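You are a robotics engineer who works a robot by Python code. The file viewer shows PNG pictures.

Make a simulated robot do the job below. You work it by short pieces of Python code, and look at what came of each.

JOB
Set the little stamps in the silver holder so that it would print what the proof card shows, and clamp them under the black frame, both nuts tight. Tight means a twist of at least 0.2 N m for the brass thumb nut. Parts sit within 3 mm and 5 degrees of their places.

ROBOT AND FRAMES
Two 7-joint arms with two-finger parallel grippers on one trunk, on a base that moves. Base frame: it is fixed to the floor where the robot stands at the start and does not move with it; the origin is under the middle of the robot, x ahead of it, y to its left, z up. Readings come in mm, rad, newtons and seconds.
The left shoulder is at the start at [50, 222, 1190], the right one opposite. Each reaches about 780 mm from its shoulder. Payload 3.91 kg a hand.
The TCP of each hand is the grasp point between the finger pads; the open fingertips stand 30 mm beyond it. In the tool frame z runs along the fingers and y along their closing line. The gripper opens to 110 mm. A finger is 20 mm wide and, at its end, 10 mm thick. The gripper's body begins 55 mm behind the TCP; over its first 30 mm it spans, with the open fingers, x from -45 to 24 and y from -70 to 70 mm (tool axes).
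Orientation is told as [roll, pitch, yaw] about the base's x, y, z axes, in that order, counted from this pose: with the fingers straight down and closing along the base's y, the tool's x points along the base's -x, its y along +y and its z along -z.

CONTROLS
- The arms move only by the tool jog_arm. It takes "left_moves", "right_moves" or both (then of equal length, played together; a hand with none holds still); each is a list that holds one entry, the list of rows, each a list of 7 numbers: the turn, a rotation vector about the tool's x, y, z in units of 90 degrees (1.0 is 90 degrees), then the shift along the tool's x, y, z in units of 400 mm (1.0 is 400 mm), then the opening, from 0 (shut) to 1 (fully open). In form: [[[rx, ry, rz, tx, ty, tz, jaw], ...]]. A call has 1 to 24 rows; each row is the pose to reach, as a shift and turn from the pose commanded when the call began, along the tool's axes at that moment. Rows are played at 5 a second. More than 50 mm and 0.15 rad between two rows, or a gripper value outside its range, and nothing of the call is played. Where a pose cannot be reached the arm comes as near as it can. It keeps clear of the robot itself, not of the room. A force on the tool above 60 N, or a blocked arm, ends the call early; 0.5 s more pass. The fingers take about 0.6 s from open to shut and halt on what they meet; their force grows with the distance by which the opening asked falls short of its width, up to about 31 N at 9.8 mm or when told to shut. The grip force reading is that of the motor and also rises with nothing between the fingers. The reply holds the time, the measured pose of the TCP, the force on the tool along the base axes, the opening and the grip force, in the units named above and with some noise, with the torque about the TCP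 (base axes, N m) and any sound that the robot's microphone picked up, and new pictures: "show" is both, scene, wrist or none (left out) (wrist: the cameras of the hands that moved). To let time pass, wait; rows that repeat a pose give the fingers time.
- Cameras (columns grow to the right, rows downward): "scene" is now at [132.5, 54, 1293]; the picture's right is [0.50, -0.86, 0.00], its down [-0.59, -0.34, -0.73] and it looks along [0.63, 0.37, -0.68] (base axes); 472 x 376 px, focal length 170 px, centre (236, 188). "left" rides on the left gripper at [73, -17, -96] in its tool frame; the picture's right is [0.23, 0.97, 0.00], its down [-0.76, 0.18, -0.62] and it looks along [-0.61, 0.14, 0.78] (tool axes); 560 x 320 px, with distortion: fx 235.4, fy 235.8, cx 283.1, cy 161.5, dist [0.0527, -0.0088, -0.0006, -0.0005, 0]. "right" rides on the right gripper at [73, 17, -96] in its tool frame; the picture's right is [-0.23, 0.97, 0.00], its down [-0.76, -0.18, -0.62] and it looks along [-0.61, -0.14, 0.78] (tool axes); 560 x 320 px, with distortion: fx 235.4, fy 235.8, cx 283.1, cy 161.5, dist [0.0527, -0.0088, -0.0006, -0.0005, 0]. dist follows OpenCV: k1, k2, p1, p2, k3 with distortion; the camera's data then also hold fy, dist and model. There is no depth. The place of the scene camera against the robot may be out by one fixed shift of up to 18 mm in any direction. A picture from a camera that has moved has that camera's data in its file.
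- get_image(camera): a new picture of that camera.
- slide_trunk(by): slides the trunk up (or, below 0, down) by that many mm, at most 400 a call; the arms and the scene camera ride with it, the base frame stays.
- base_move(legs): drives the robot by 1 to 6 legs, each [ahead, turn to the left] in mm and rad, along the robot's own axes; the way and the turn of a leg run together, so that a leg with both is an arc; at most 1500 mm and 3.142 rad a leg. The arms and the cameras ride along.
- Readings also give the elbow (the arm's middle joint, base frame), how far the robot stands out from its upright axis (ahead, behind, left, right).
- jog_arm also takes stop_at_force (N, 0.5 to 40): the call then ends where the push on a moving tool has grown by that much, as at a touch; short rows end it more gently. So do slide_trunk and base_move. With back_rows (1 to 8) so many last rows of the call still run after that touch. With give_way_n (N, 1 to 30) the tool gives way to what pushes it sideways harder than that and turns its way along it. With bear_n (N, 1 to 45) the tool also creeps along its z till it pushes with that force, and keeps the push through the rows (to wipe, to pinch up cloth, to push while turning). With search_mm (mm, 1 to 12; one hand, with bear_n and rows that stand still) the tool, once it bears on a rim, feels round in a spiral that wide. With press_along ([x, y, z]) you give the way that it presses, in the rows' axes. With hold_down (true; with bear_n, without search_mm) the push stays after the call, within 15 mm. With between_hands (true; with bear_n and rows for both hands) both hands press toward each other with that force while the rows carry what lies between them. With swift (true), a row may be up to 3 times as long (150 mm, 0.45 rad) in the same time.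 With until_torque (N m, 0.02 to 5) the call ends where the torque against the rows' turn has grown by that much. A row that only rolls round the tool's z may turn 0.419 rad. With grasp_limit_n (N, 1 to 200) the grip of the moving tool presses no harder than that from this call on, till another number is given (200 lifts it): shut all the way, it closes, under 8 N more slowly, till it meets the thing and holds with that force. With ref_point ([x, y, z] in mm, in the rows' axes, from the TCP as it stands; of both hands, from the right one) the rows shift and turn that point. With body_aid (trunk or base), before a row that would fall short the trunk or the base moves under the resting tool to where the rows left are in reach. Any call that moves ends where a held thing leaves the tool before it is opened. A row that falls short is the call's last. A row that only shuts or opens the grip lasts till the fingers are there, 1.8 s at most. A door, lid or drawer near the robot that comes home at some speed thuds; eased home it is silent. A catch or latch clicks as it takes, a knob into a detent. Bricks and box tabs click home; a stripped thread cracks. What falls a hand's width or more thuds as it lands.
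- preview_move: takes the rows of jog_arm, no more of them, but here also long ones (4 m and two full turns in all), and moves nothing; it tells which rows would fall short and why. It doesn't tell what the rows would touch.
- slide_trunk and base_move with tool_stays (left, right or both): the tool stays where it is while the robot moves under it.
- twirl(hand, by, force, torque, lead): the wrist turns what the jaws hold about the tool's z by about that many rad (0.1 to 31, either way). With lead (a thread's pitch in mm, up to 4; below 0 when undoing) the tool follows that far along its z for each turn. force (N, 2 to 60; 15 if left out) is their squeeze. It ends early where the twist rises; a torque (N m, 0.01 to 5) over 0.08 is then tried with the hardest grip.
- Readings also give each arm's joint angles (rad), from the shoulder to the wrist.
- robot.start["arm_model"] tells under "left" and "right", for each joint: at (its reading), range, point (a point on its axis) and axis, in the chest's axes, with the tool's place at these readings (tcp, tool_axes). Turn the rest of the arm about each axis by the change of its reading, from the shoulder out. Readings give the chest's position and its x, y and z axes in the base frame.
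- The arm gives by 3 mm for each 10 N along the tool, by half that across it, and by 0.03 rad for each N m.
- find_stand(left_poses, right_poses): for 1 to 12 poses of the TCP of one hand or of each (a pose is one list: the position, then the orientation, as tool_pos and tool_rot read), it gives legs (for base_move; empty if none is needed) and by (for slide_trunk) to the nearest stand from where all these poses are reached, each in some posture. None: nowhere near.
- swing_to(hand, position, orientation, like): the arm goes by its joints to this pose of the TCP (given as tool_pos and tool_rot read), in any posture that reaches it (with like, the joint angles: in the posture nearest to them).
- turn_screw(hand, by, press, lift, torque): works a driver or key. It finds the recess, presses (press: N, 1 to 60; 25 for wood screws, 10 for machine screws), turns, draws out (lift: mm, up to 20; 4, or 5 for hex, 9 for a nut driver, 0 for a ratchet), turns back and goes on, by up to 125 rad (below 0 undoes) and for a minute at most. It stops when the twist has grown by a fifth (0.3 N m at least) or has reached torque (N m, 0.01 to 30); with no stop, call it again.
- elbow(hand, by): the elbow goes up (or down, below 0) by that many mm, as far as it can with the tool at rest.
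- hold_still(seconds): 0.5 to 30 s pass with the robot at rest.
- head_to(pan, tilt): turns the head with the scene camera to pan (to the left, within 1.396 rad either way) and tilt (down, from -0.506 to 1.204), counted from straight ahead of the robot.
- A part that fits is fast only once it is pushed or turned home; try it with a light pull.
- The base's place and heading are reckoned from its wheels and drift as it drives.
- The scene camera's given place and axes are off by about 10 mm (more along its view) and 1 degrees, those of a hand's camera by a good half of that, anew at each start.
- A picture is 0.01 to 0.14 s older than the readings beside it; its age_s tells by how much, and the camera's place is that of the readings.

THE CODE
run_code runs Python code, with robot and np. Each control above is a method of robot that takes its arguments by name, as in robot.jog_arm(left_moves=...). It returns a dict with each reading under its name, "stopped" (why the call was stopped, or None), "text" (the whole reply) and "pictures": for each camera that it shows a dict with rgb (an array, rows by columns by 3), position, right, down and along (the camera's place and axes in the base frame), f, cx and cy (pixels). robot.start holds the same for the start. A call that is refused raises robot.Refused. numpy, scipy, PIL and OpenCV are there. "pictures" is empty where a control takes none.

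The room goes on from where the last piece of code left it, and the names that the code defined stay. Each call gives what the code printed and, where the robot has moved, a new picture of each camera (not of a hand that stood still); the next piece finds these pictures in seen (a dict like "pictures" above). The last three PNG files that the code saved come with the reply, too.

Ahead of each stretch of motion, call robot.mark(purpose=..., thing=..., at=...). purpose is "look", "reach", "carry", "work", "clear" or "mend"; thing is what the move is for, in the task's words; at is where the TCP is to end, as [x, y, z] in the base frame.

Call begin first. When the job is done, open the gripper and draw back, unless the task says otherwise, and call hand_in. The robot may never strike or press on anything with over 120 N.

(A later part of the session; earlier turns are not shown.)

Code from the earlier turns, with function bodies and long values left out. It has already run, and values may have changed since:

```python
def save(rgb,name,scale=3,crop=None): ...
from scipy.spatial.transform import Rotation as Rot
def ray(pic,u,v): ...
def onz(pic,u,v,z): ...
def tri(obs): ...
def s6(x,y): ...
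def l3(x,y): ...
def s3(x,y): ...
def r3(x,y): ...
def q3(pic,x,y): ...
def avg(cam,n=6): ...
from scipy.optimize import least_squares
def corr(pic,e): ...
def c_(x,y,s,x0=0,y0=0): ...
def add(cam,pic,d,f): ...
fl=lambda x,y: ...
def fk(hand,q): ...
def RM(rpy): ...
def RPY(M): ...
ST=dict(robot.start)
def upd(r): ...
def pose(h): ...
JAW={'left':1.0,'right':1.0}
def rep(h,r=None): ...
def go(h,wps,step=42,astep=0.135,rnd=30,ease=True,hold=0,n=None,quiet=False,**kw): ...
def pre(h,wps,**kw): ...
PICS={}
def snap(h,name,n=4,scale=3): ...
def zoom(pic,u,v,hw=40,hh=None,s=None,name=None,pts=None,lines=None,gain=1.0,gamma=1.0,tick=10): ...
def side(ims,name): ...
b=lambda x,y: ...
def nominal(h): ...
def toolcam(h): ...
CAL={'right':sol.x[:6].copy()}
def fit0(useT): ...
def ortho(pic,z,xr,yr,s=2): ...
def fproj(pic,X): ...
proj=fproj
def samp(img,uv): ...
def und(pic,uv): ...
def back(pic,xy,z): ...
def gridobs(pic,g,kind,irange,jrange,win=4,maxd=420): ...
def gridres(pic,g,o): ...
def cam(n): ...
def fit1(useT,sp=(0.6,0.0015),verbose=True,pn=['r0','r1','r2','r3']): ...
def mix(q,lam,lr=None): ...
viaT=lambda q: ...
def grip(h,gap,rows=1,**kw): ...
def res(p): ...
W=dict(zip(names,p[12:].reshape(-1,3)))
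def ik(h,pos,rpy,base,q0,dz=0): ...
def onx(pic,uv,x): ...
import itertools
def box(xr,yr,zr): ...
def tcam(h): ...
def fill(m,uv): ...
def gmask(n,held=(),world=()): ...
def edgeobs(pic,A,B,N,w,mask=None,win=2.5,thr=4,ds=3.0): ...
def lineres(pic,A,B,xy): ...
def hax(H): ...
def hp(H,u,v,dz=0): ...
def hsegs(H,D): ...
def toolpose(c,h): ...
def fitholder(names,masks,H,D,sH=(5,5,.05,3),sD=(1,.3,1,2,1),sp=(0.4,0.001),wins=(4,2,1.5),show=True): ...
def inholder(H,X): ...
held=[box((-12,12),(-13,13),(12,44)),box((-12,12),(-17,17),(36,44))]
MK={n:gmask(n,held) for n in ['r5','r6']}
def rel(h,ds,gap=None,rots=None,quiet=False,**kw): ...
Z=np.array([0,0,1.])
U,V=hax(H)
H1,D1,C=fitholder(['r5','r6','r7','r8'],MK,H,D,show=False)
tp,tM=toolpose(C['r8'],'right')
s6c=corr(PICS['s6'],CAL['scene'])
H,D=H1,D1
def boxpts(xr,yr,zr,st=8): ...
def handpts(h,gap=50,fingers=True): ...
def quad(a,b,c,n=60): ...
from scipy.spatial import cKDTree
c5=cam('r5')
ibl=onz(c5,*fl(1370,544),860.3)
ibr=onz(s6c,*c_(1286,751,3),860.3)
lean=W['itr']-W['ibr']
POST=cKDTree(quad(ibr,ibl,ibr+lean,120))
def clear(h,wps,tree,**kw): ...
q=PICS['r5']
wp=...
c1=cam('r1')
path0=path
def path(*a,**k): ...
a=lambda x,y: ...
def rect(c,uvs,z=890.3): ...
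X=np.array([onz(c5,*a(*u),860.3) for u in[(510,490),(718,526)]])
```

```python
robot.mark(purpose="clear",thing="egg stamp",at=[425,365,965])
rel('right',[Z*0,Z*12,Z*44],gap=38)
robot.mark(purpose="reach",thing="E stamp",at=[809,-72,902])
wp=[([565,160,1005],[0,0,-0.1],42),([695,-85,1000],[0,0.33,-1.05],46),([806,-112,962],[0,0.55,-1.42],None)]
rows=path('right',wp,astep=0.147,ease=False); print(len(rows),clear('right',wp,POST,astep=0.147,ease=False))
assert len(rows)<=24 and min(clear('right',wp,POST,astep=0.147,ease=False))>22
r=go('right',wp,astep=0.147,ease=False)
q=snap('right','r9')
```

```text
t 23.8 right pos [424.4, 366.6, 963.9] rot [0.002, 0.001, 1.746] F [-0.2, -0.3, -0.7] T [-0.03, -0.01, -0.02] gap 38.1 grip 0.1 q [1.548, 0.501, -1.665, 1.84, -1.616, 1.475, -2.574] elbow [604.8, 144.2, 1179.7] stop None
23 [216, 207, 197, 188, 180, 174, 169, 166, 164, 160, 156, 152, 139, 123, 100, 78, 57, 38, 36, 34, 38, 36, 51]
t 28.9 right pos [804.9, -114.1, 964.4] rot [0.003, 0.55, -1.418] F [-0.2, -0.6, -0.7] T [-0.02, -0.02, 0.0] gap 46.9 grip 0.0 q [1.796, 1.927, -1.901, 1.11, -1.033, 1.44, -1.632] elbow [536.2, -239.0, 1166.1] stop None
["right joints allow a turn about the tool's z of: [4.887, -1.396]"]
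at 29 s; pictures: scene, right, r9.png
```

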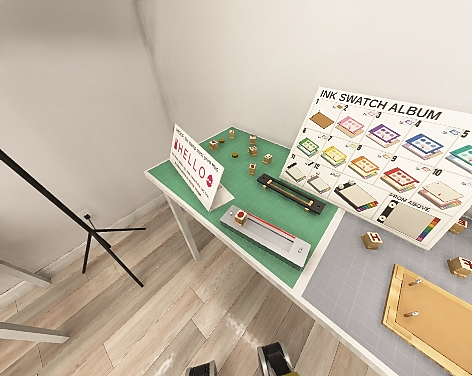

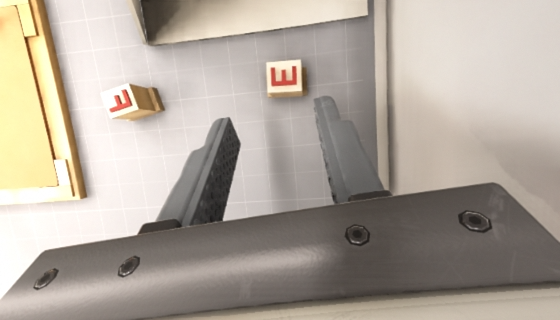

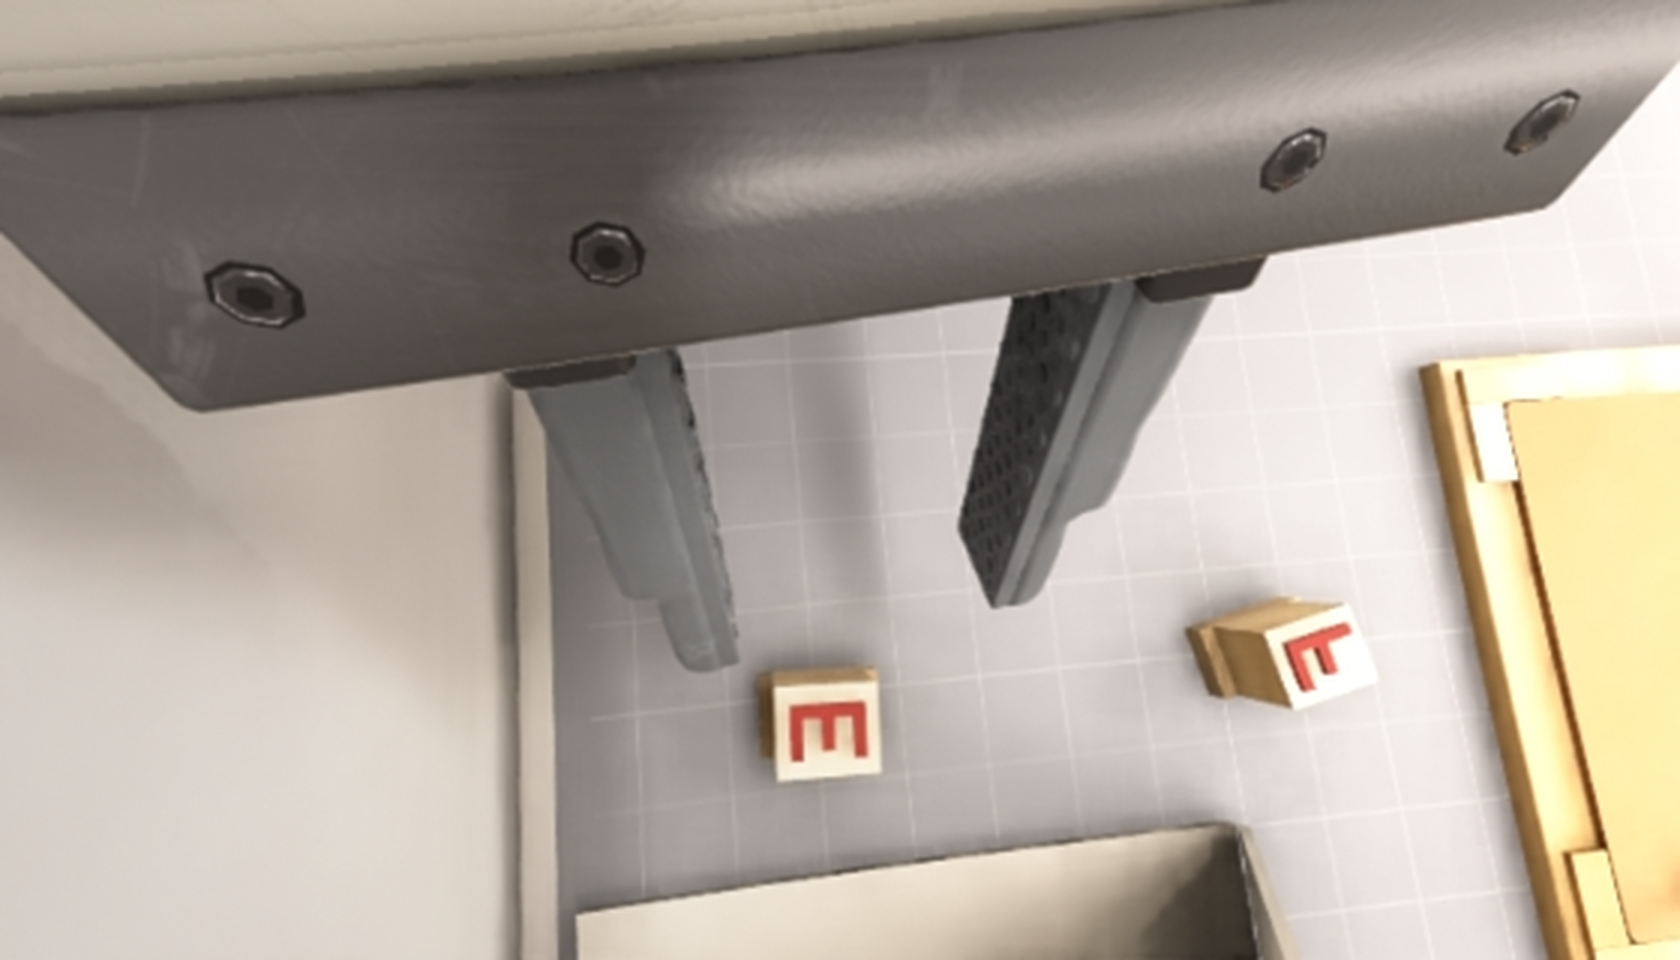

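```python
def ssegs(p,z):
    x,y,th,w,d=p[:5]; Hh=[x,y,th,z]; U,V=hax(Hh); f=lambda u,v:hp(Hh,u,v); a,b=d/2,w/2; m=1.5
    return [(f(a,-b+m),f(a,b-m),-U),(f(-a,-b+m),f(-a,b-m),U),(f(-a+m,b),f(a-m,b),-V),(f(-a+m,-b),f(a-m,-b),V)]
def fitstamp(n,x,y,th,w,z=890.3,c=None,wins=(3,2,1.2),name='a.png',mask=None):
    c=c or cam(n); p=np.array([x,y,th,w,26.3]); p0=p.copy(); sg=np.array([5,5,.2,2,1]); m=gmask(n) if mask is None else mask
    for win in wins:
        O=[edgeobs(c,A,B,N,np.array([.3,.2,.5]),m,win,thr=3,ds=1.5) for A,B,N in ssegs(p,z)]; XY=[und(c,o) if len(o) else o for o in O]
        f=lambda p:np.concatenate([lineres(c,s[0],s[1],xy)/.3 for s,xy in zip(ssegs(p,z),XY) if len(xy)]+[(p-p0)/sg])
        s=least_squares(f,p,x_scale=sg,loss='soft_l1'); p=s.x
    print('stamp',p,[len(o) for o in O],'rms',np.sqrt(np.mean(s.fun**2)).round(2))
    if name: u=proj(c,[p[0],p[1],z])[0]; zoom(c,u[0],u[1]-4,44,36,s=10,name=name,lines=[proj(c,[A,B]) for A,B,_ in ssegs(p,z)])
    return p
c9=cam('r9'); X=rect(c9,[fl(880,682),fl(773,686),fl(777,781),fl(882,772)])
pE=fitstamp('r9',*X.mean(0)[:2],np.arctan2(*(X[1]-X[0])[1::-1]),21.5)
print('poster foot',onz(c9,*fl(1240,822),861),onz(c9,*fl(577,912),861),'wall',onz(c9,*fl(518,700),860))
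snap('scene','s7');
```

```text
[805.259 -63.485 890.3  ] [27.611 22.654 26.555 21.816] -0.009
stamp [805.541 -63.542   0.001  22.424  26.661] [18, 17, 20, 20] rms 0.36
a.png x0,y0,s 240 36 10
poster foot [678.885 -23.846 861.   ] [872.417 -15.839 861.   ] wall [889.559 -71.434 860.   ]
at 29 s; pictures: a.png, s7.png
```

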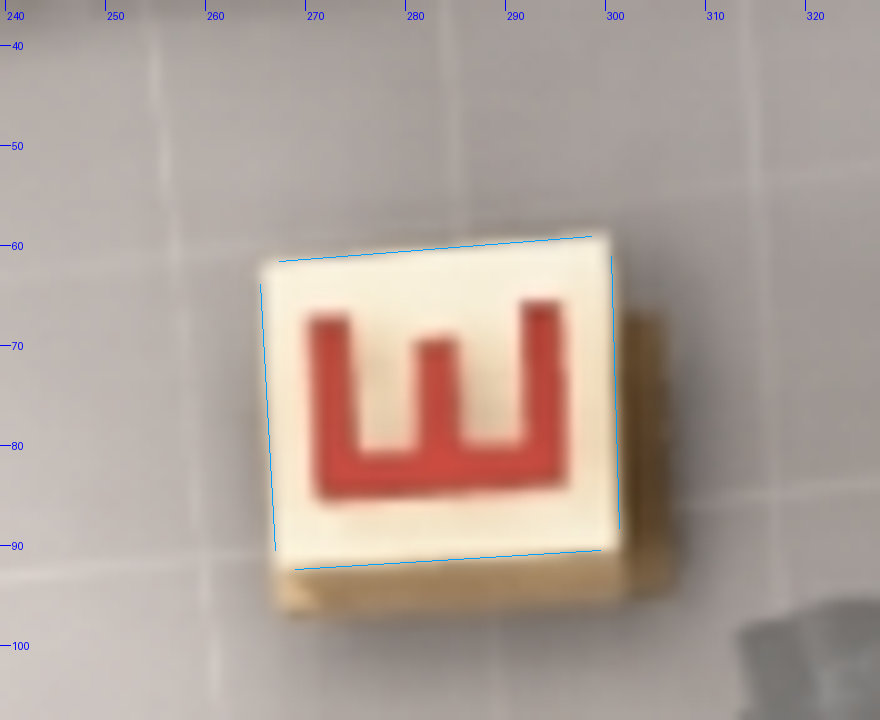

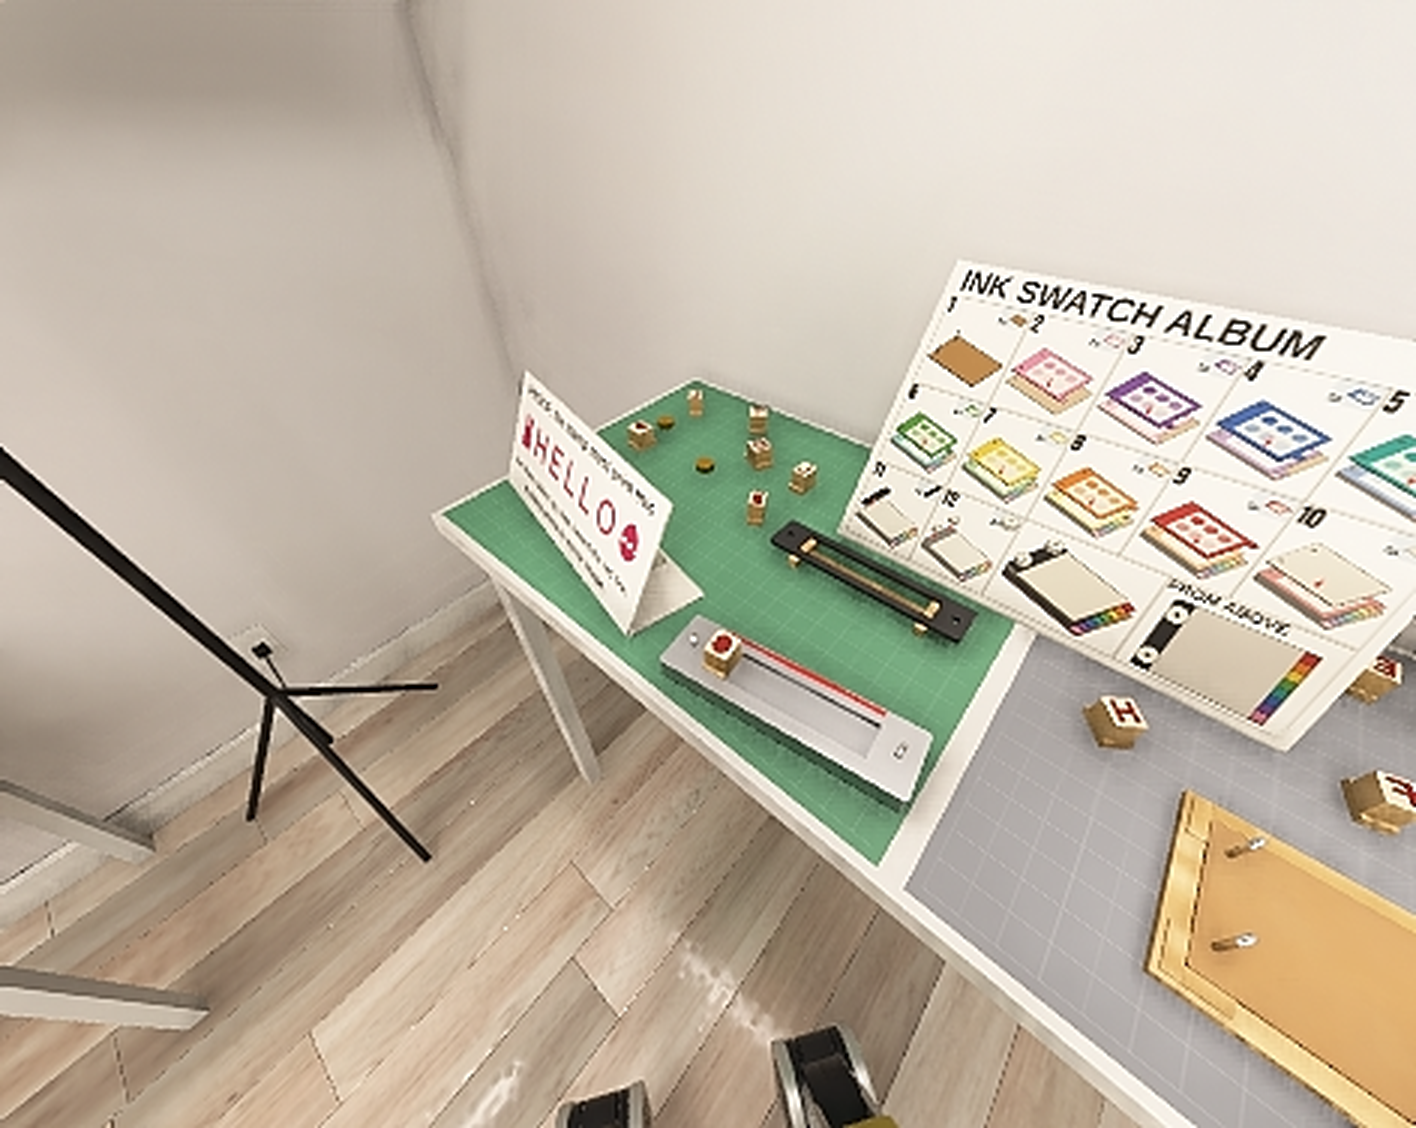

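```python
ibr=np.array([679,-23.8,861.]); POST=cKDTree(quad(ibr,ibl,ibr+lean,120))
tE=0.53; rpy=[0,tE,pE[2]-np.pi/2]; tgt=np.array([pE[0],pE[1]+3,878.0])-30*RM(rpy)[:,2]
wp=[(tgt-28*RM(rpy)[:,2],rpy,42),(tgt,None,None)]
cl=clear('right',wp,POST,step=20); print(tgt,cl); assert min(cl)>=8
r=go('right',wp,step=20,rnd=10)
q=snap('right','r10'); p=fitstamp('r10',*pE[:4],z=891)
tp,tM=toolpose(cam('r10'),'right'); print(tM.T@(np.array([p[0],p[1],891])-tp))
```

```text
[805.549 -75.708 903.884] [50, 38, 28, 23, 22]
t 30.4 right pos [807.8, -73.2, 901.2] rot [-0.001, 0.528, -1.576] F [-0.1, 0.1, 0.1] T [0.0, 0.0, -0.02] gap 40.8 grip 0.1 q [1.843, 1.906, -2.149, 1.229, -0.988, 1.127, -1.468] elbow [542.4, -236.0, 1159.8] stop None
["right joints allow a turn about the tool's z of: [4.712, -1.571]"]
stamp [807.407 -62.132  -0.002  21.917  25.939] [24, 21, 29, 28] rms 0.28
a.png x0,y0,s 227 89 10
[ 5.106  0.041 14.101]
at 30 s; pictures: scene, right, r10.png, a.png
```

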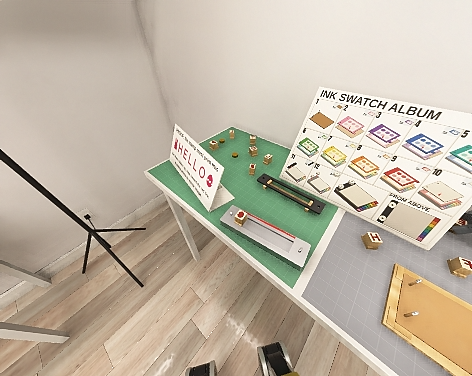

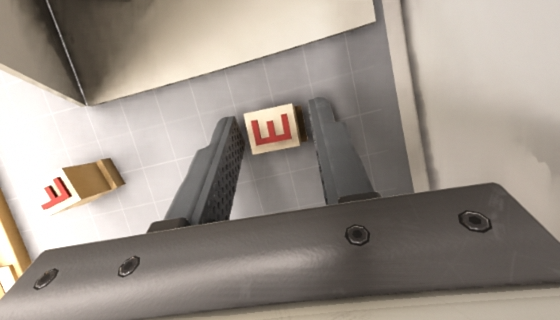

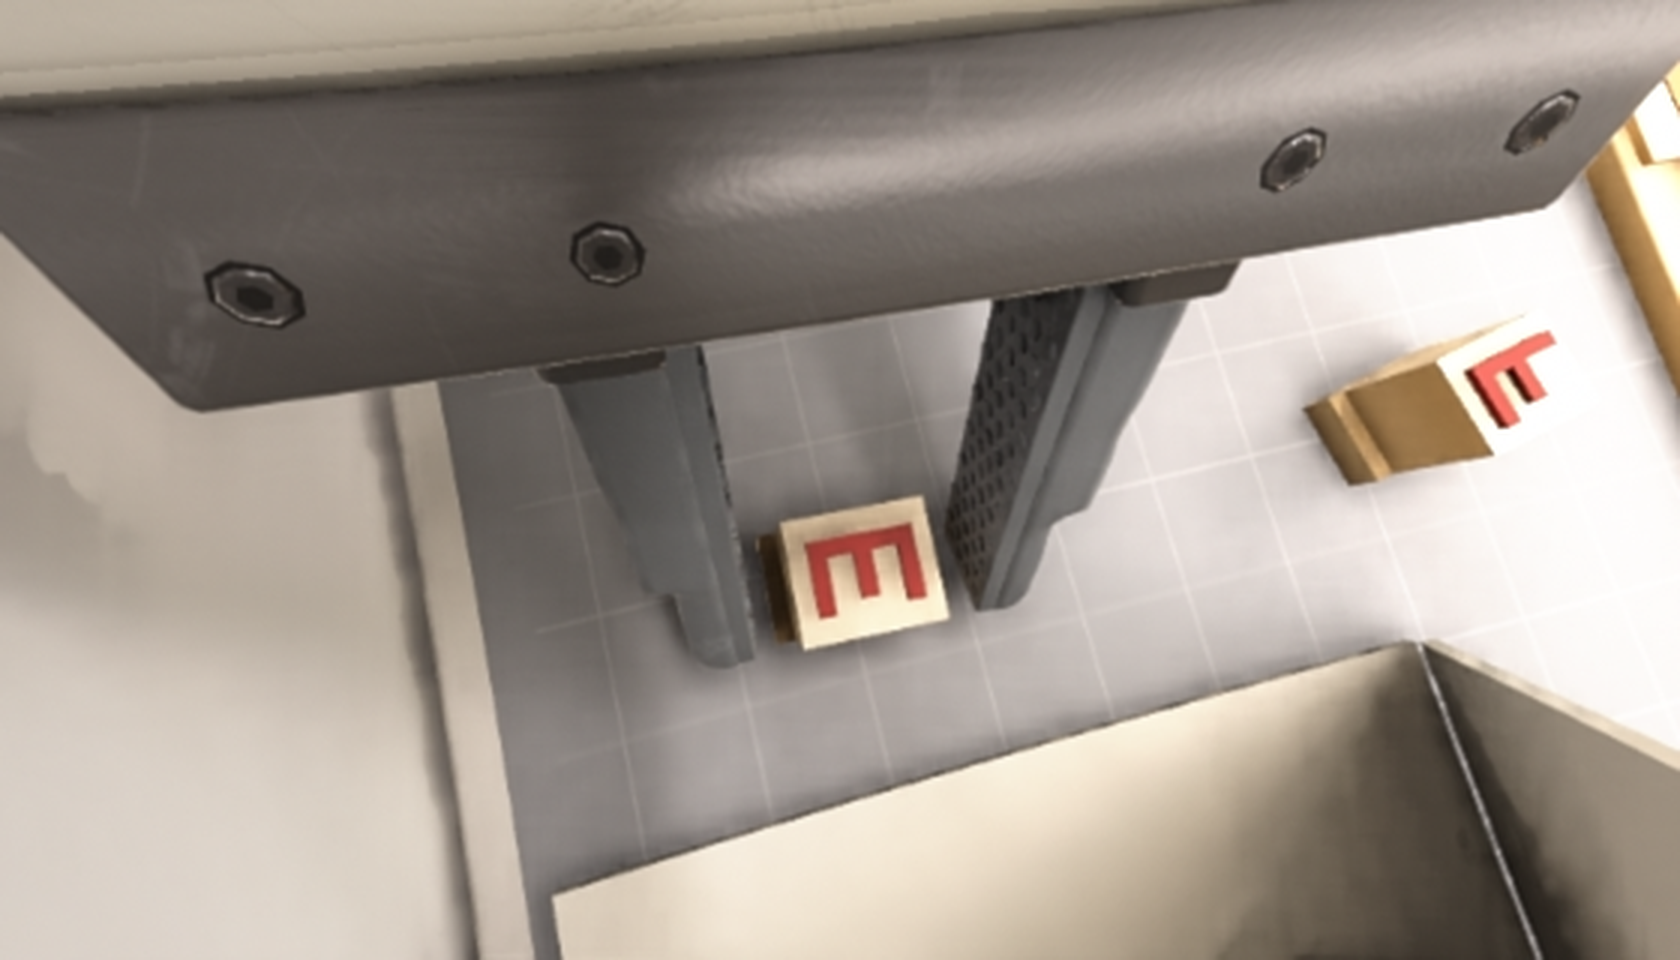

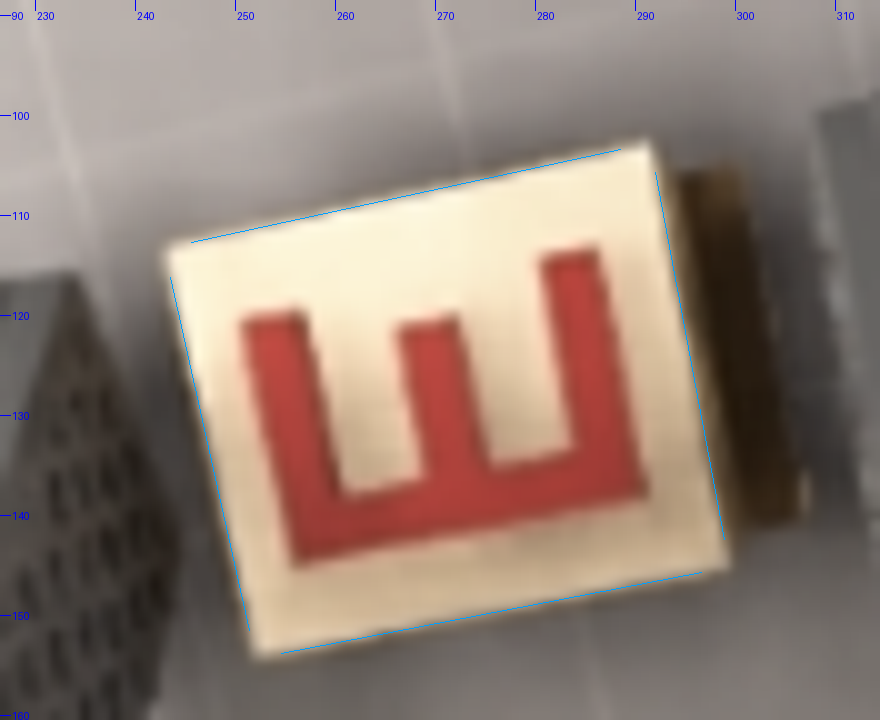

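```python
CMD={h:pose(h) for h in('left','right')}
meas=pose
def jog(h,rows,**kw):
    r=upd(robot.jog_arm(**{h+'_moves':[rows]},**kw)); track(h,rows,r); return r
def track(h,rows,r):
    JAW[h]=rows[-1][6]; p0,M0=CMD[h]; pm,Mm=meas(h)
    p=p0+M0@np.array(rows[-1][3:6])*400; M=M0@Rot.from_rotvec(np.array(rows[-1][:3])*np.pi/2).as_matrix()
    if r['stopped'] or np.linalg.norm(p-pm)>6: CMD[h]=(pm,Mm)
    else: CMD[h]=(p+0.35*(pm-p),M@Rot.from_rotvec(0.4*Rot.from_matrix(M.T@Mm).as_rotvec()).as_matrix())
def extra(r):
    e=[l for l in r['text'].split('\n') if not l.startswith(('t:','left_','right_','trunk','robot x','stands','chest','head')) and 'joints allow' not in l and l!=r['stopped']]
    if e: print(e)
def pose(h): return CMD[h]
def go(h,wps,step=42,astep=0.135,rnd=30,ease=True,hold=0,n=None,quiet=False,**kw):
    rows=path(h,wps,step,astep,rnd,ease,n); rows+=[rows[-1]]*hold; r=jog(h,rows,**kw)
    if not quiet: rep(h)
    extra(r); return r
def rel(h,ds,gap=None,rots=None,quiet=False,**kw):
    p0,M0=pose(h); rows=[]
    for i,d in enumerate(ds):
        g=gap[i] if isinstance(gap,(list,tuple)) else gap
        rv=np.zeros(3) if rots is None else M0.T@np.array(rots[i])/(np.pi/2)
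        rows.append([float(x) for x in [*rv,*(M0.T@np.array(d,float)/400),JAW[h] if g is None else g/110]])
    r=jog(h,rows,**kw)
    if not quiet: rep(h)
    extra(r); return r
def snap(h,name,n=4,scale=3,keep=True):
    q=avg(h,n)
    if h!='scene': q['tp'],q['tM']=meas(h); q['gap']=ST[h+'_finger_gap']
    q['cam']=h; PICS[name]=q
    if keep: save(q['rgb'] if h=='scene' else q['rgb'][::-1,::-1],name+'.png',scale)
    return q
rel('right',[Z*2,Z*2],gap=[None,0])
q=snap('right','r11',keep=False); p=fitstamp('r11',*p[:4],z=890.3)
tp,tM=toolpose(cam('r11'),'right'); footE=tM.T@(np.array([p[0],p[1],860.3])-tp); print(footE,RPY(tM)); tE=RPY(tM)[1]
U,V=hax(H); rpyE=[0,tE,H[2]-np.pi/2]; tgt=hp(H,0,-27,6)-RM(rpyE)@footE
wp=[([803,-100,950],None,None),([700,-115,975],None,None),([600,20,985],None,None),([545,200,975],rpyE,None),(tgt+Z*35,None,None),(tgt,None,None)]
print(tgt,clear('right',wp,POST)); pre('right',wp)
```

```text
t 31.1 right pos [806.1, -74.6, 904.6] rot [-0.001, 0.528, -1.576] F [-0.8, -0.6, -0.5] T [-0.01, 0.0, 0.03] gap 24.9 grip 30.9 q [1.84, 1.909, -2.138, 1.232, -0.993, 1.133, -1.463] elbow [544.4, -236.8, 1158.6] stop None
stamp [807.405 -63.313  -0.002  22.244  26.3  ] [0, 0, 24, 21] rms 0.27
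a.png x0,y0,s 229 89 10
[-11.991   0.674  43.253] [-0.001  0.528 -1.576]
[442.089 262.822 932.122] [24, 40, 55, 66, 59, 54, 64, 76, 82, 88, 94, 101, 107, 124, 151, 177, 186, 177]
18 right hand would fall short: row 16 (row 16: joint 4 at its end (1 is at the shoulder); short by 10.0 mm and 0.0 rad; another posture of the arm reaches the last pose; with body_aid the robot looks for a place from which the rows are in reach)
at 31 s; pictures: scene, right, a.png
```

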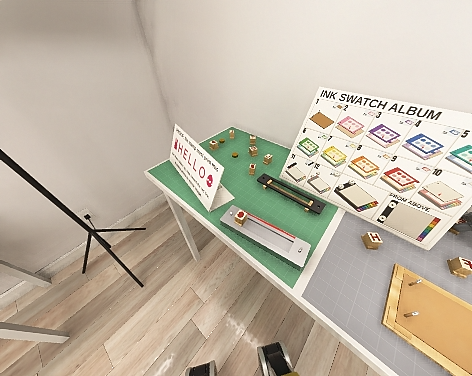

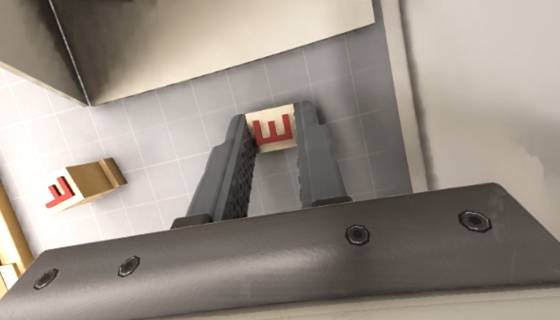

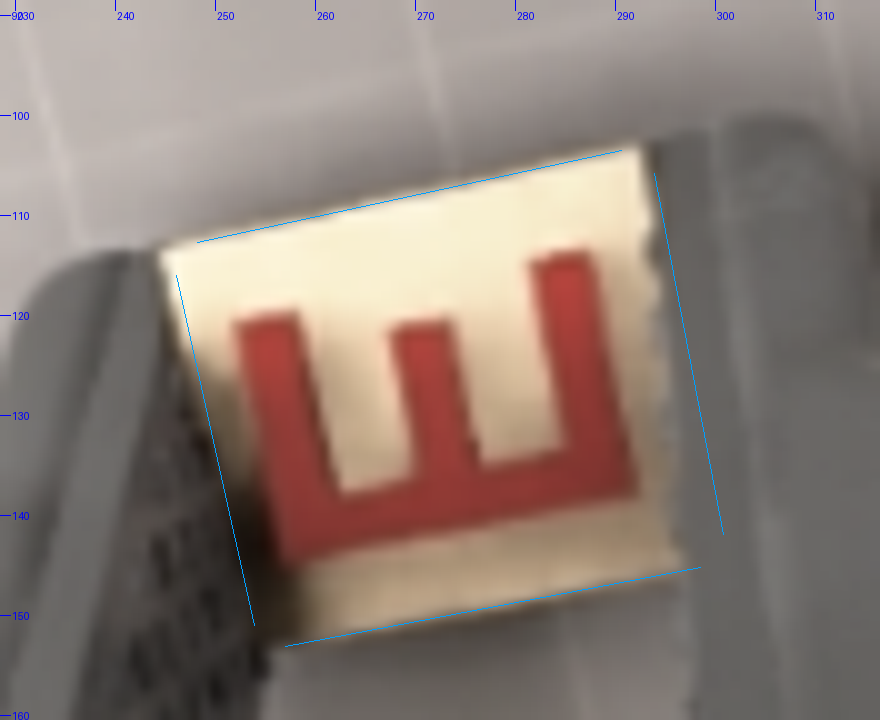

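```python
footE[1]=0.1; tgt=hp(H,0,-27,6)-RM(rpyE)@footE
robot.mark(purpose="carry",thing="E stamp",at=[float(x) for x in (tgt-Z*12).round()])
r=upd(robot.slide_trunk(by=45)); CMD={h:meas(h) for h in CMD}; rep('right'); print(ST['chest position'],ST['robot x, y, heading'])
wp=[([790,-105,970],None,None),([700,-110,980],None,None),([600,20,985],None,None),([545,200,975],rpyE,None),(tgt+Z*28,None,None),(tgt,None,None)]
cl=clear('right',wp,POST); rows=path('right',wp); t=robot.preview_move(right_moves=[rows])['text']; print(cl,t)
if min(cl)>20 and 'every row' in t:
    go('right',wp); snap('right','r12')
```

```text
t 32.3 right pos [806.8, -74.6, 948.1] rot [0.0, 0.528, -1.576] F [-0.1, 0.1, 0.3] T [0.03, 0.0, 0.03] gap 24.9 grip 30.9 q [1.859, 1.911, -2.147, 1.23, -1.004, 1.136, -1.461] elbow [541.9, -234.1, 1205.6] stop None
[136.8, 71.7, 1236.0] [133.9, 75.9, 0.97]
[31, 53, 63, 59, 53, 63, 74, 82, 88, 93, 100, 106, 120, 144, 171, 184, 176] every row is in reach
t 36.0 right pos [441.1, 262.4, 936.3] rot [0.0, 0.531, -1.398] F [0.1, -0.2, -0.3] T [-0.01, 0.0, -0.01] gap 24.9 grip 31.0 q [1.414, 1.075, -2.039, 2.395, -2.512, 0.845, 0.876] elbow [642.8, -27.9, 1201.2] stop None
at 36 s; pictures: scene, right, left, r12.png
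```

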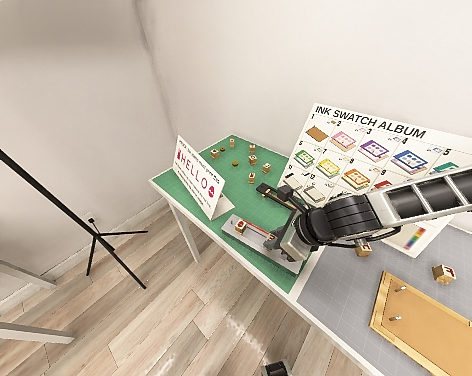

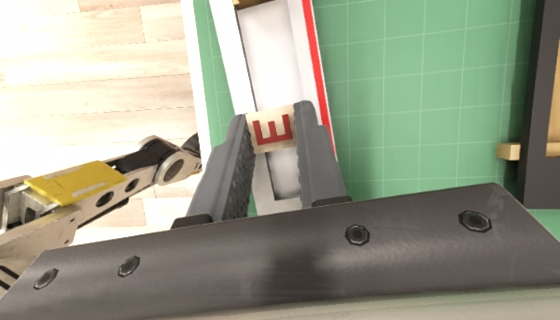

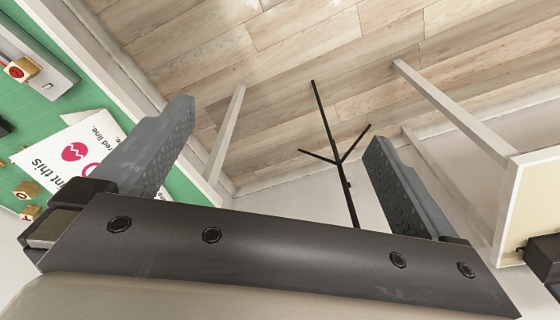

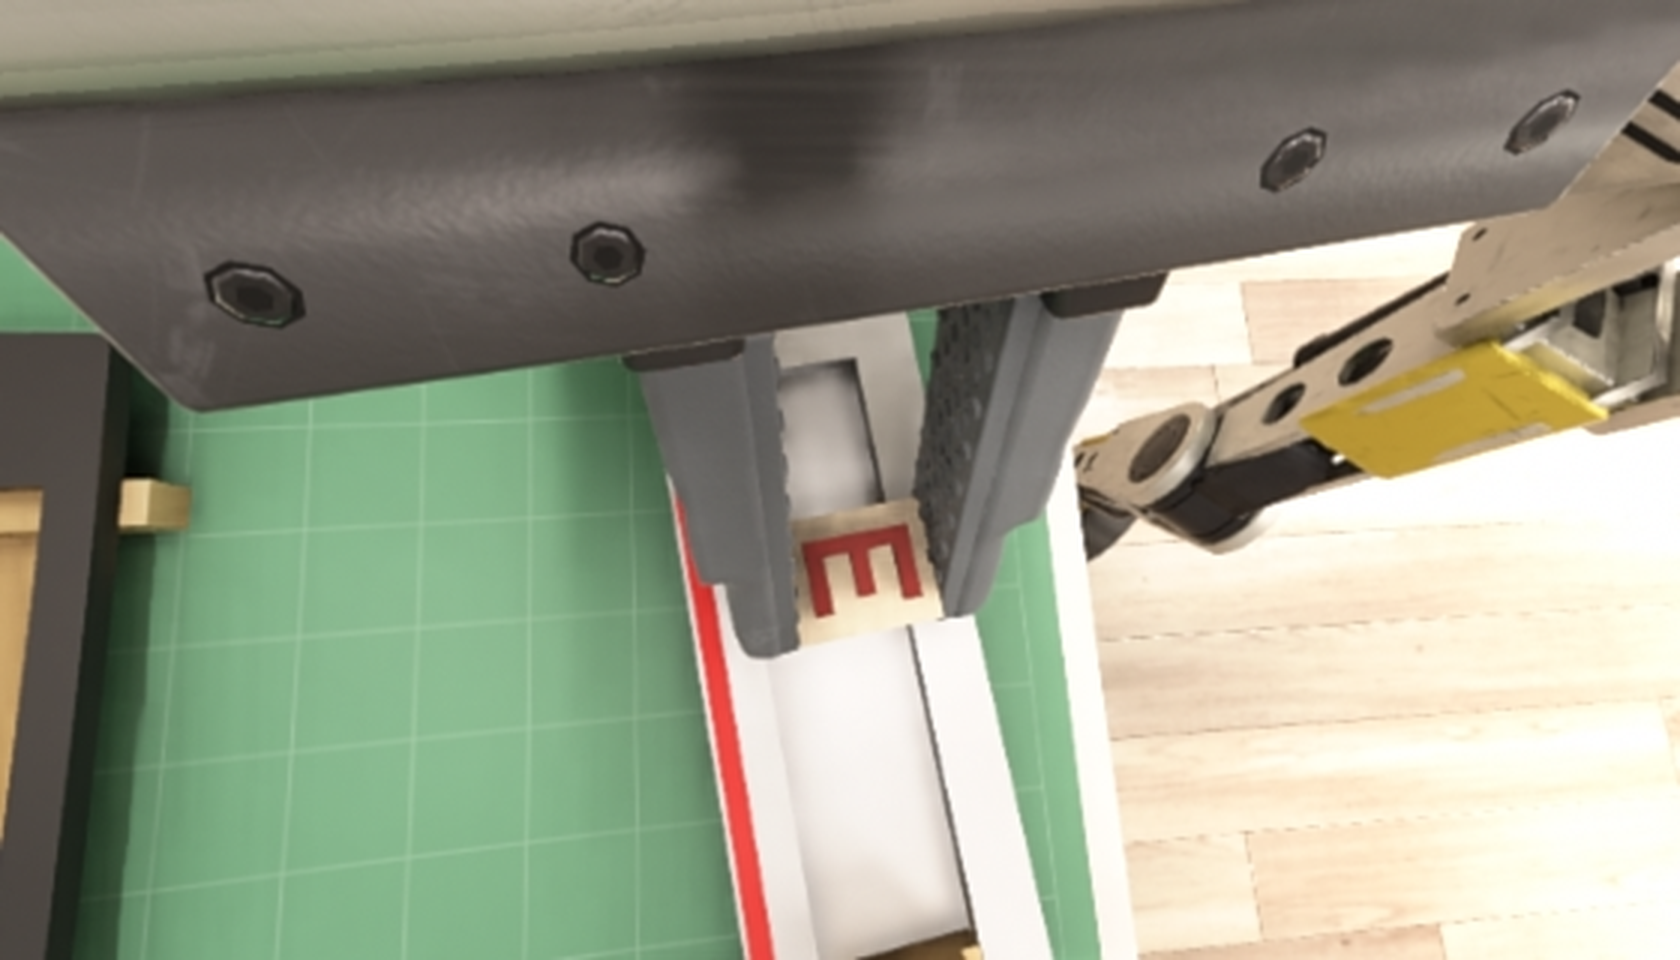

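```python
def sboxes(H,v,w,dz=-6.5): return [np.array([hp(H,*b) for b in box((-13,13),(v-w/2,v+w/2),(dz,dz+31))]),np.array([hp(H,*b) for b in box((-17,17),(v-w/2,v+w/2),(dz,dz+8))])]
q=PICS['r12']; tp,tM=toolpose(cam('r12'),'right'); f=inholder(H,tp+tM@footE); print(f)
MK['r12']=gmask('r12',world=sboxes(H,65,24)+sboxes(H,f[1],24,f[2]))
H2,D2,C=fitholder(['r12'],MK,H,D,sD=(.05,.05,.05,.05,.05),wins=(5,3,1.5))
tp,tM=toolpose(C['r12'],'right'); print('foot',inholder(H2,tp+tM@footE),RPY(tM)-[0,tE,H2[2]-np.pi/2])
print('egg face',inholder(H2,onz(C['r12'],*fl(968,930),H2[3]-6.5)),inholder(H2,onz(C['r12'],*fl(860,956),H2[3]-6.5)))
print('ends in old frame',inholder(H,hp(H2,0,-79)))
zoom(q,270,110,90,110,name='a.png',gamma=1.8,lines=[proj(C['r12'],np.linspace(A,B,20)) for A,B,_,_ in hsegs(H2,D2)])
side([zoom(PICS['r11'],272,128,35,s=9),zoom(q,272,128,35,s=9)],'b.png')
```

```text
[ -2.033 -27.923   8.562]
H [436.1281, 300.9918, 0.1734, 883.5707] D [ 17.236  79.     32.127 115.282  26.053]
[('r12', 0, 30, 0.02), ('r12', 1, 46, 0.02), ('r12', 3, 6, 0.01), ('r12', 4, 31, -0.02), ('r12', 9, 30, -0.01)]
foot [ -2.059 -28.1     7.694] [-0.001  0.002 -0.001]
egg face [-16.663  53.965  -6.5  ] [ 8.053 53.141 -6.5  ]
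ends in old frame [  0.058 -78.811   0.852]
a.png x0,y0,s 180 0 4
at 36 s; pictures: a.png, b.png
```

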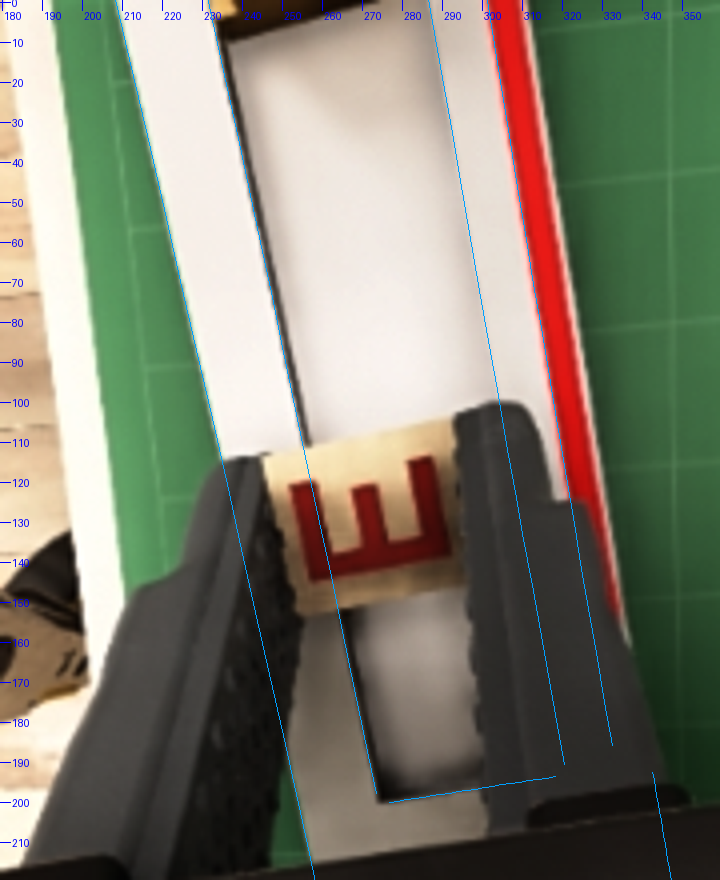

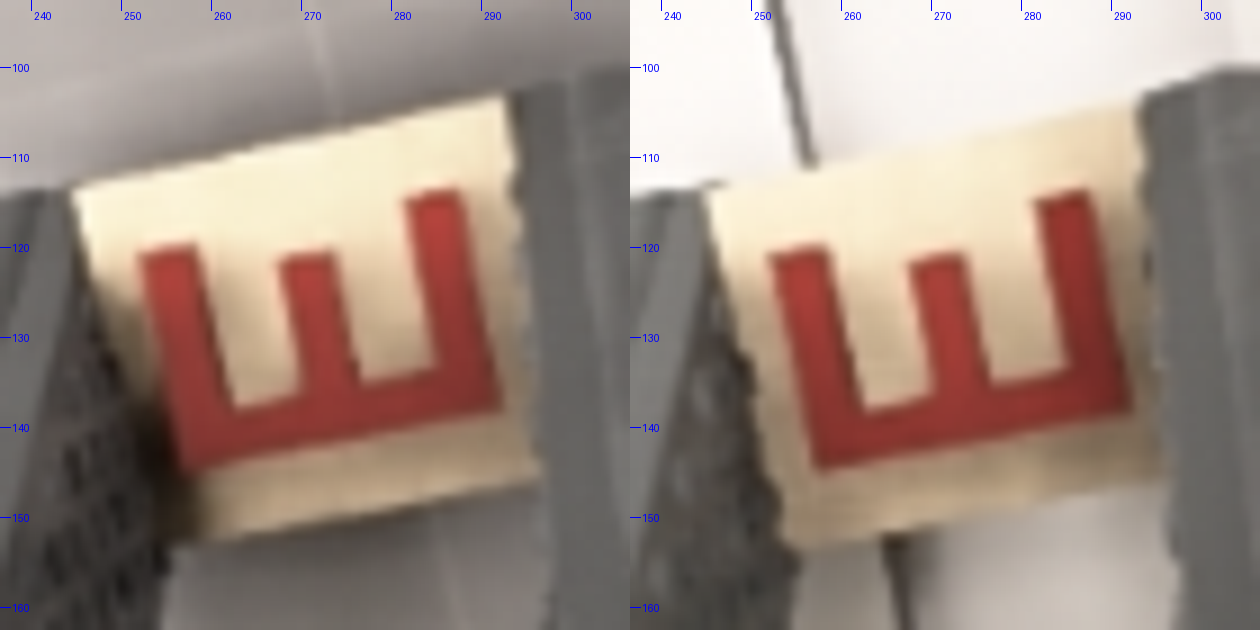

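```python
# centre the holder frame on the pocket
H=np.r_[hp(H2,0,-1.15)[:2],H2[2],883.1]; D=np.array([17.24,77.85,32.1,116.4,26.07]); U,V=hax(H)
SET={'egg':(66.2,23.2)}
cnt=[20]
def check(h,foot,rpy,w,name='a.png',extra_world=(),wins=(4,2,1.5)):
    global Hl
    cnt[0]+=1; n=h[0]+str(cnt[0]); q=snap(h,n,keep=False)
    tp,tM=toolpose(cam(n),h); f=inholder(H,tp+tM@foot)
    wd=[b for v,ww in SET.values() for b in sboxes(H,v,ww+1)]+[b+U*f[0] for b in sboxes(H,f[1],w+1,f[2])]+list(extra_world)
    MK[n]=gmask(n,world=wd)
    Hl,D2,C=fitholder([n],MK,H,D,sH=(3,1.5,.02,2),sD=(.05,.05,.05,.05,.05),wins=wins,show=False)
    tp,tM=toolpose(C[n],h); f=inholder(Hl,tp+tM@foot)
    want=RM([rpy[0],rpy[1],rpy[2]+Hl[2]-H[2]]); dr=Rot.from_matrix(want@tM.T).as_rotvec()
    print(n,'foot',f.round(2),'turn needed',dr,'holder shift',(Hl-H).round(3))
    if name: zoom(q,280,110,110,110,s=4,name=name,gamma=1.3,lines=[proj(C[n],np.linspace(A,B,20)) for A,B,_,_ in hsegs(Hl,D2)])
    PICS[n]['fit']=(C[n],Hl)
    return f,dr
rel('right',[U*1.5-Z*2,U*2.06-Z*5])
f,dr=check('right',footE,rpyE,22)
```

```text
t 36.7 right pos [443.2, 262.2, 929.9] rot [0.0, 0.529, -1.398] F [-0.6, -0.6, -0.6] T [-0.02, 0.03, 0.01] gap 24.9 grip 31.2 q [1.401, 1.075, -2.04, 2.381, -2.52, 0.833, 0.871] elbow [641.7, -30.2, 1199.3] stop None
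r21 foot [ -0.05 -27.44   2.66] turn needed [-0.001 -0.001 -0.001] holder shift [ 0.211  0.622 -0.    -0.39 ]
a.png x0,y0,s 170 0 4
at 37 s; pictures: scene, right, a.png
```

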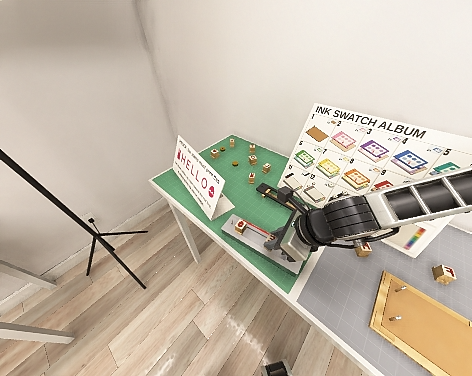

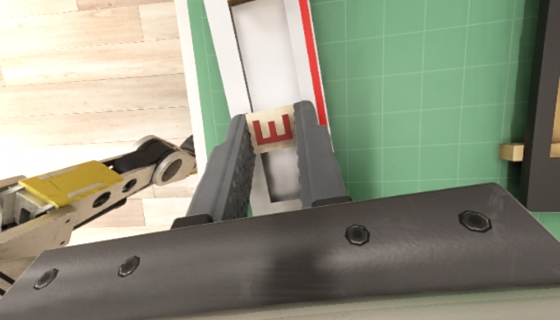

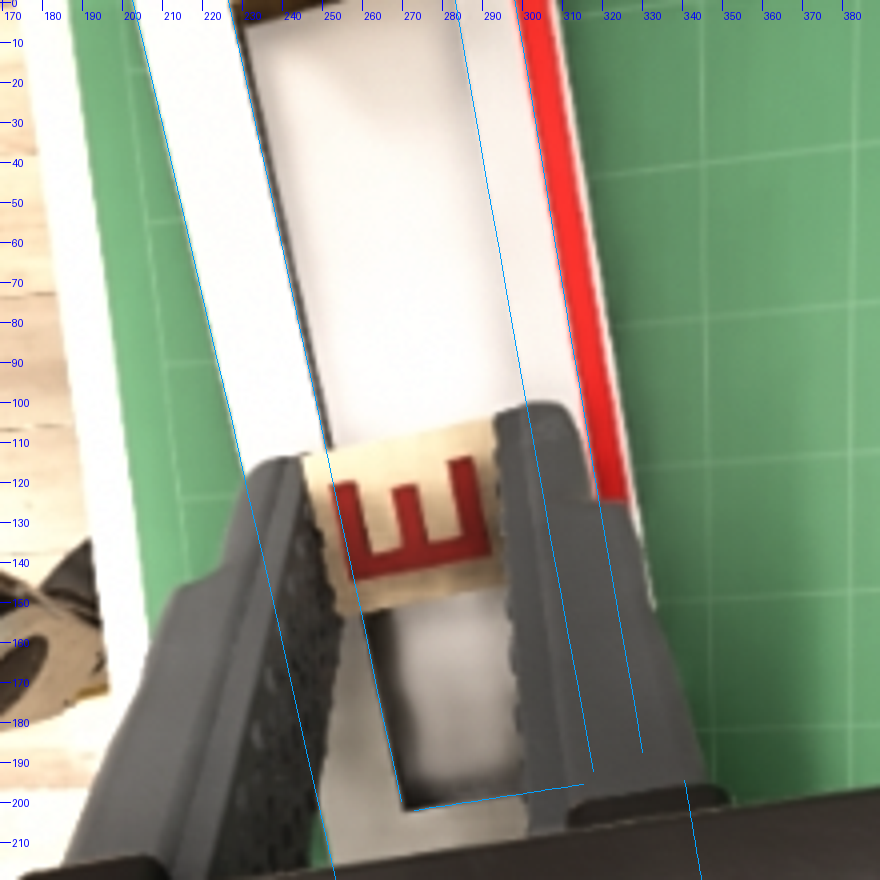

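```python
rel('right',[-Z*d for d in (3,6,8,10,11,12,13)],stop_at_force=4)
f,dr=check('right',footE,rpyE,22)
```

```text
t 38.3 right pos [444.1, 262.4, 919.6] rot [0.0, 0.529, -1.398] F [-0.6, -0.4, -0.4] T [0.02, 0.02, -0.01] gap 24.9 grip 31.1 q [1.368, 1.066, -2.04, 2.36, -2.555, 0.819, 0.881] elbow [641.8, -25.0, 1197.1] stop stopped in row 5 (right hand): the force on the tool changed by as much as was asked; the commanded pose now lies on the row's line, as far along as the tool got
r22 foot [  0.22 -27.33  -7.02] turn needed [-0.001 -0.001 -0.001] holder shift [ 0.923  0.463 -0.001 -0.351]
a.png x0,y0,s 170 0 4
at 38 s; pictures: scene, right, a.png
```

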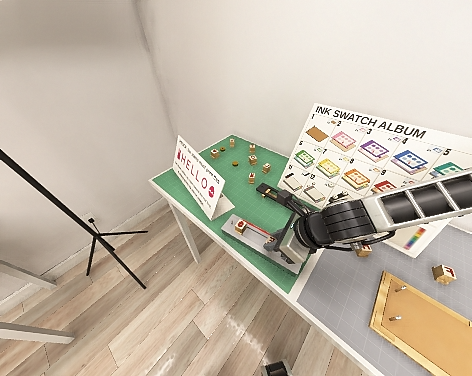

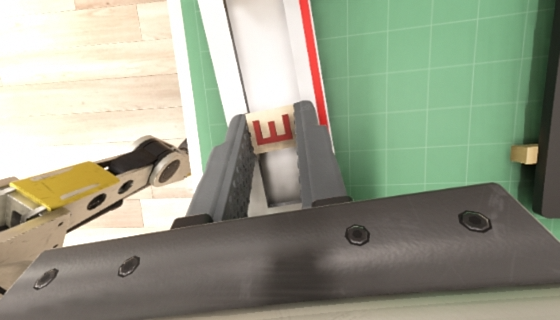

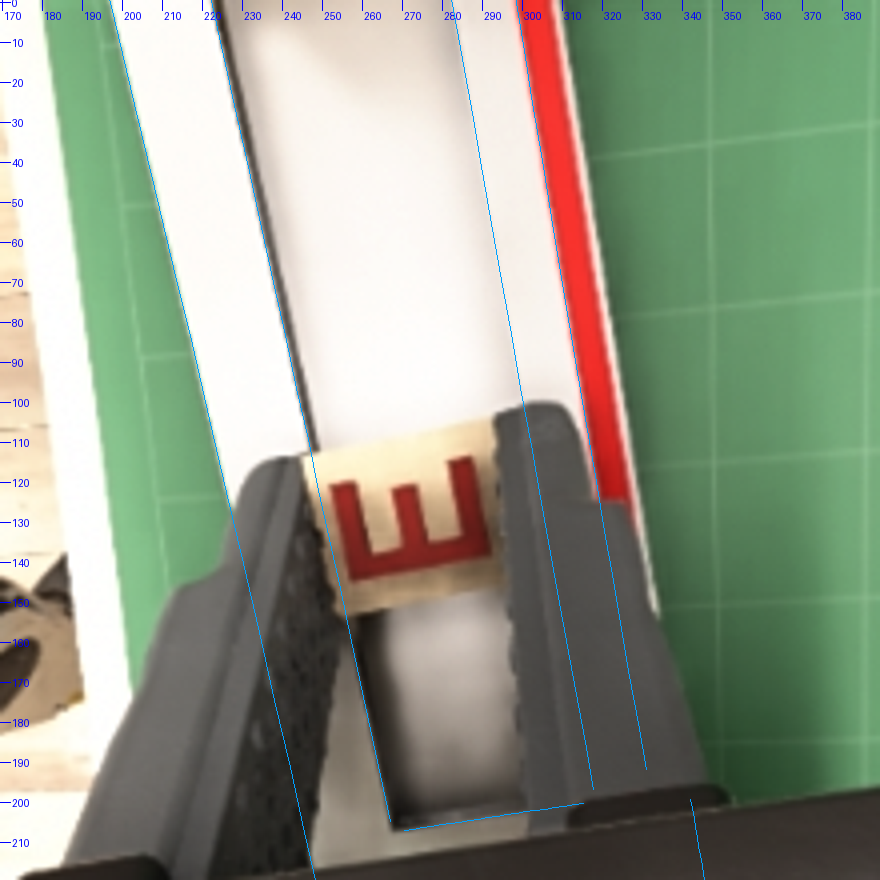

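```python
SET['E']=(-27.3,22)
p0=pose('right')[0]
wp=[([520,225,975],[0,0.15,-1.15],None),([606.5,86,965],[0,0,-0.866],46),([606.5,86,945],None,None)]
print(clear('right',[(p0+Z*36,None,38)]+wp+[([606.5,86,904],None,None)],POST)); pre('right',[(p0+Z*36,None,38)]+wp+[([606.5,86,904],None,None)])
robot.mark(purpose="clear",thing="E stamp",at=[float(x) for x in (p0+Z*36).round()])
rel('right',[Z*0,Z*12,Z*36],gap=38)
robot.mark(purpose="reach",thing="H stamp",at=[606,86,904])
go('right',wp)
q=snap('right','r23'); pH=fitstamp('r23',606.5,86,0.705,24.5,wins=(6,3,2,1.2))
```

```text
[179, 177, 163, 149, 134, 116, 99, 81, 64, 45, 36]
11 every row is in reach
t 39.5 right pos [442.5, 261.0, 956.0] rot [0.0, 0.529, -1.396] F [0.6, -1.5, 0.5] T [0.01, 0.01, 0.01] gap 37.5 grip 0.0 q [1.459, 1.11, -2.0, 2.438, -2.417, 0.876, 0.826] elbow [644.7, -37.0, 1212.2] stop None
t 41.8 right pos [607.1, 85.3, 946.7] rot [-0.006, 0.002, -0.86] F [0.2, -0.2, -0.8] T [-0.01, 0.03, 0.01] gap 47.1 grip 0.0 q [1.707, 1.669, -2.096, 2.222, -1.82, 1.274, -0.716] elbow [589.3, -189.8, 1224.3] stop None
stamp [607.968  87.224   0.69   24.113  26.221] [20, 20, 24, 22] rms 0.29
a.png x0,y0,s 233 61 10
at 42 s; pictures: scene, right, r23.png, a.png
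```

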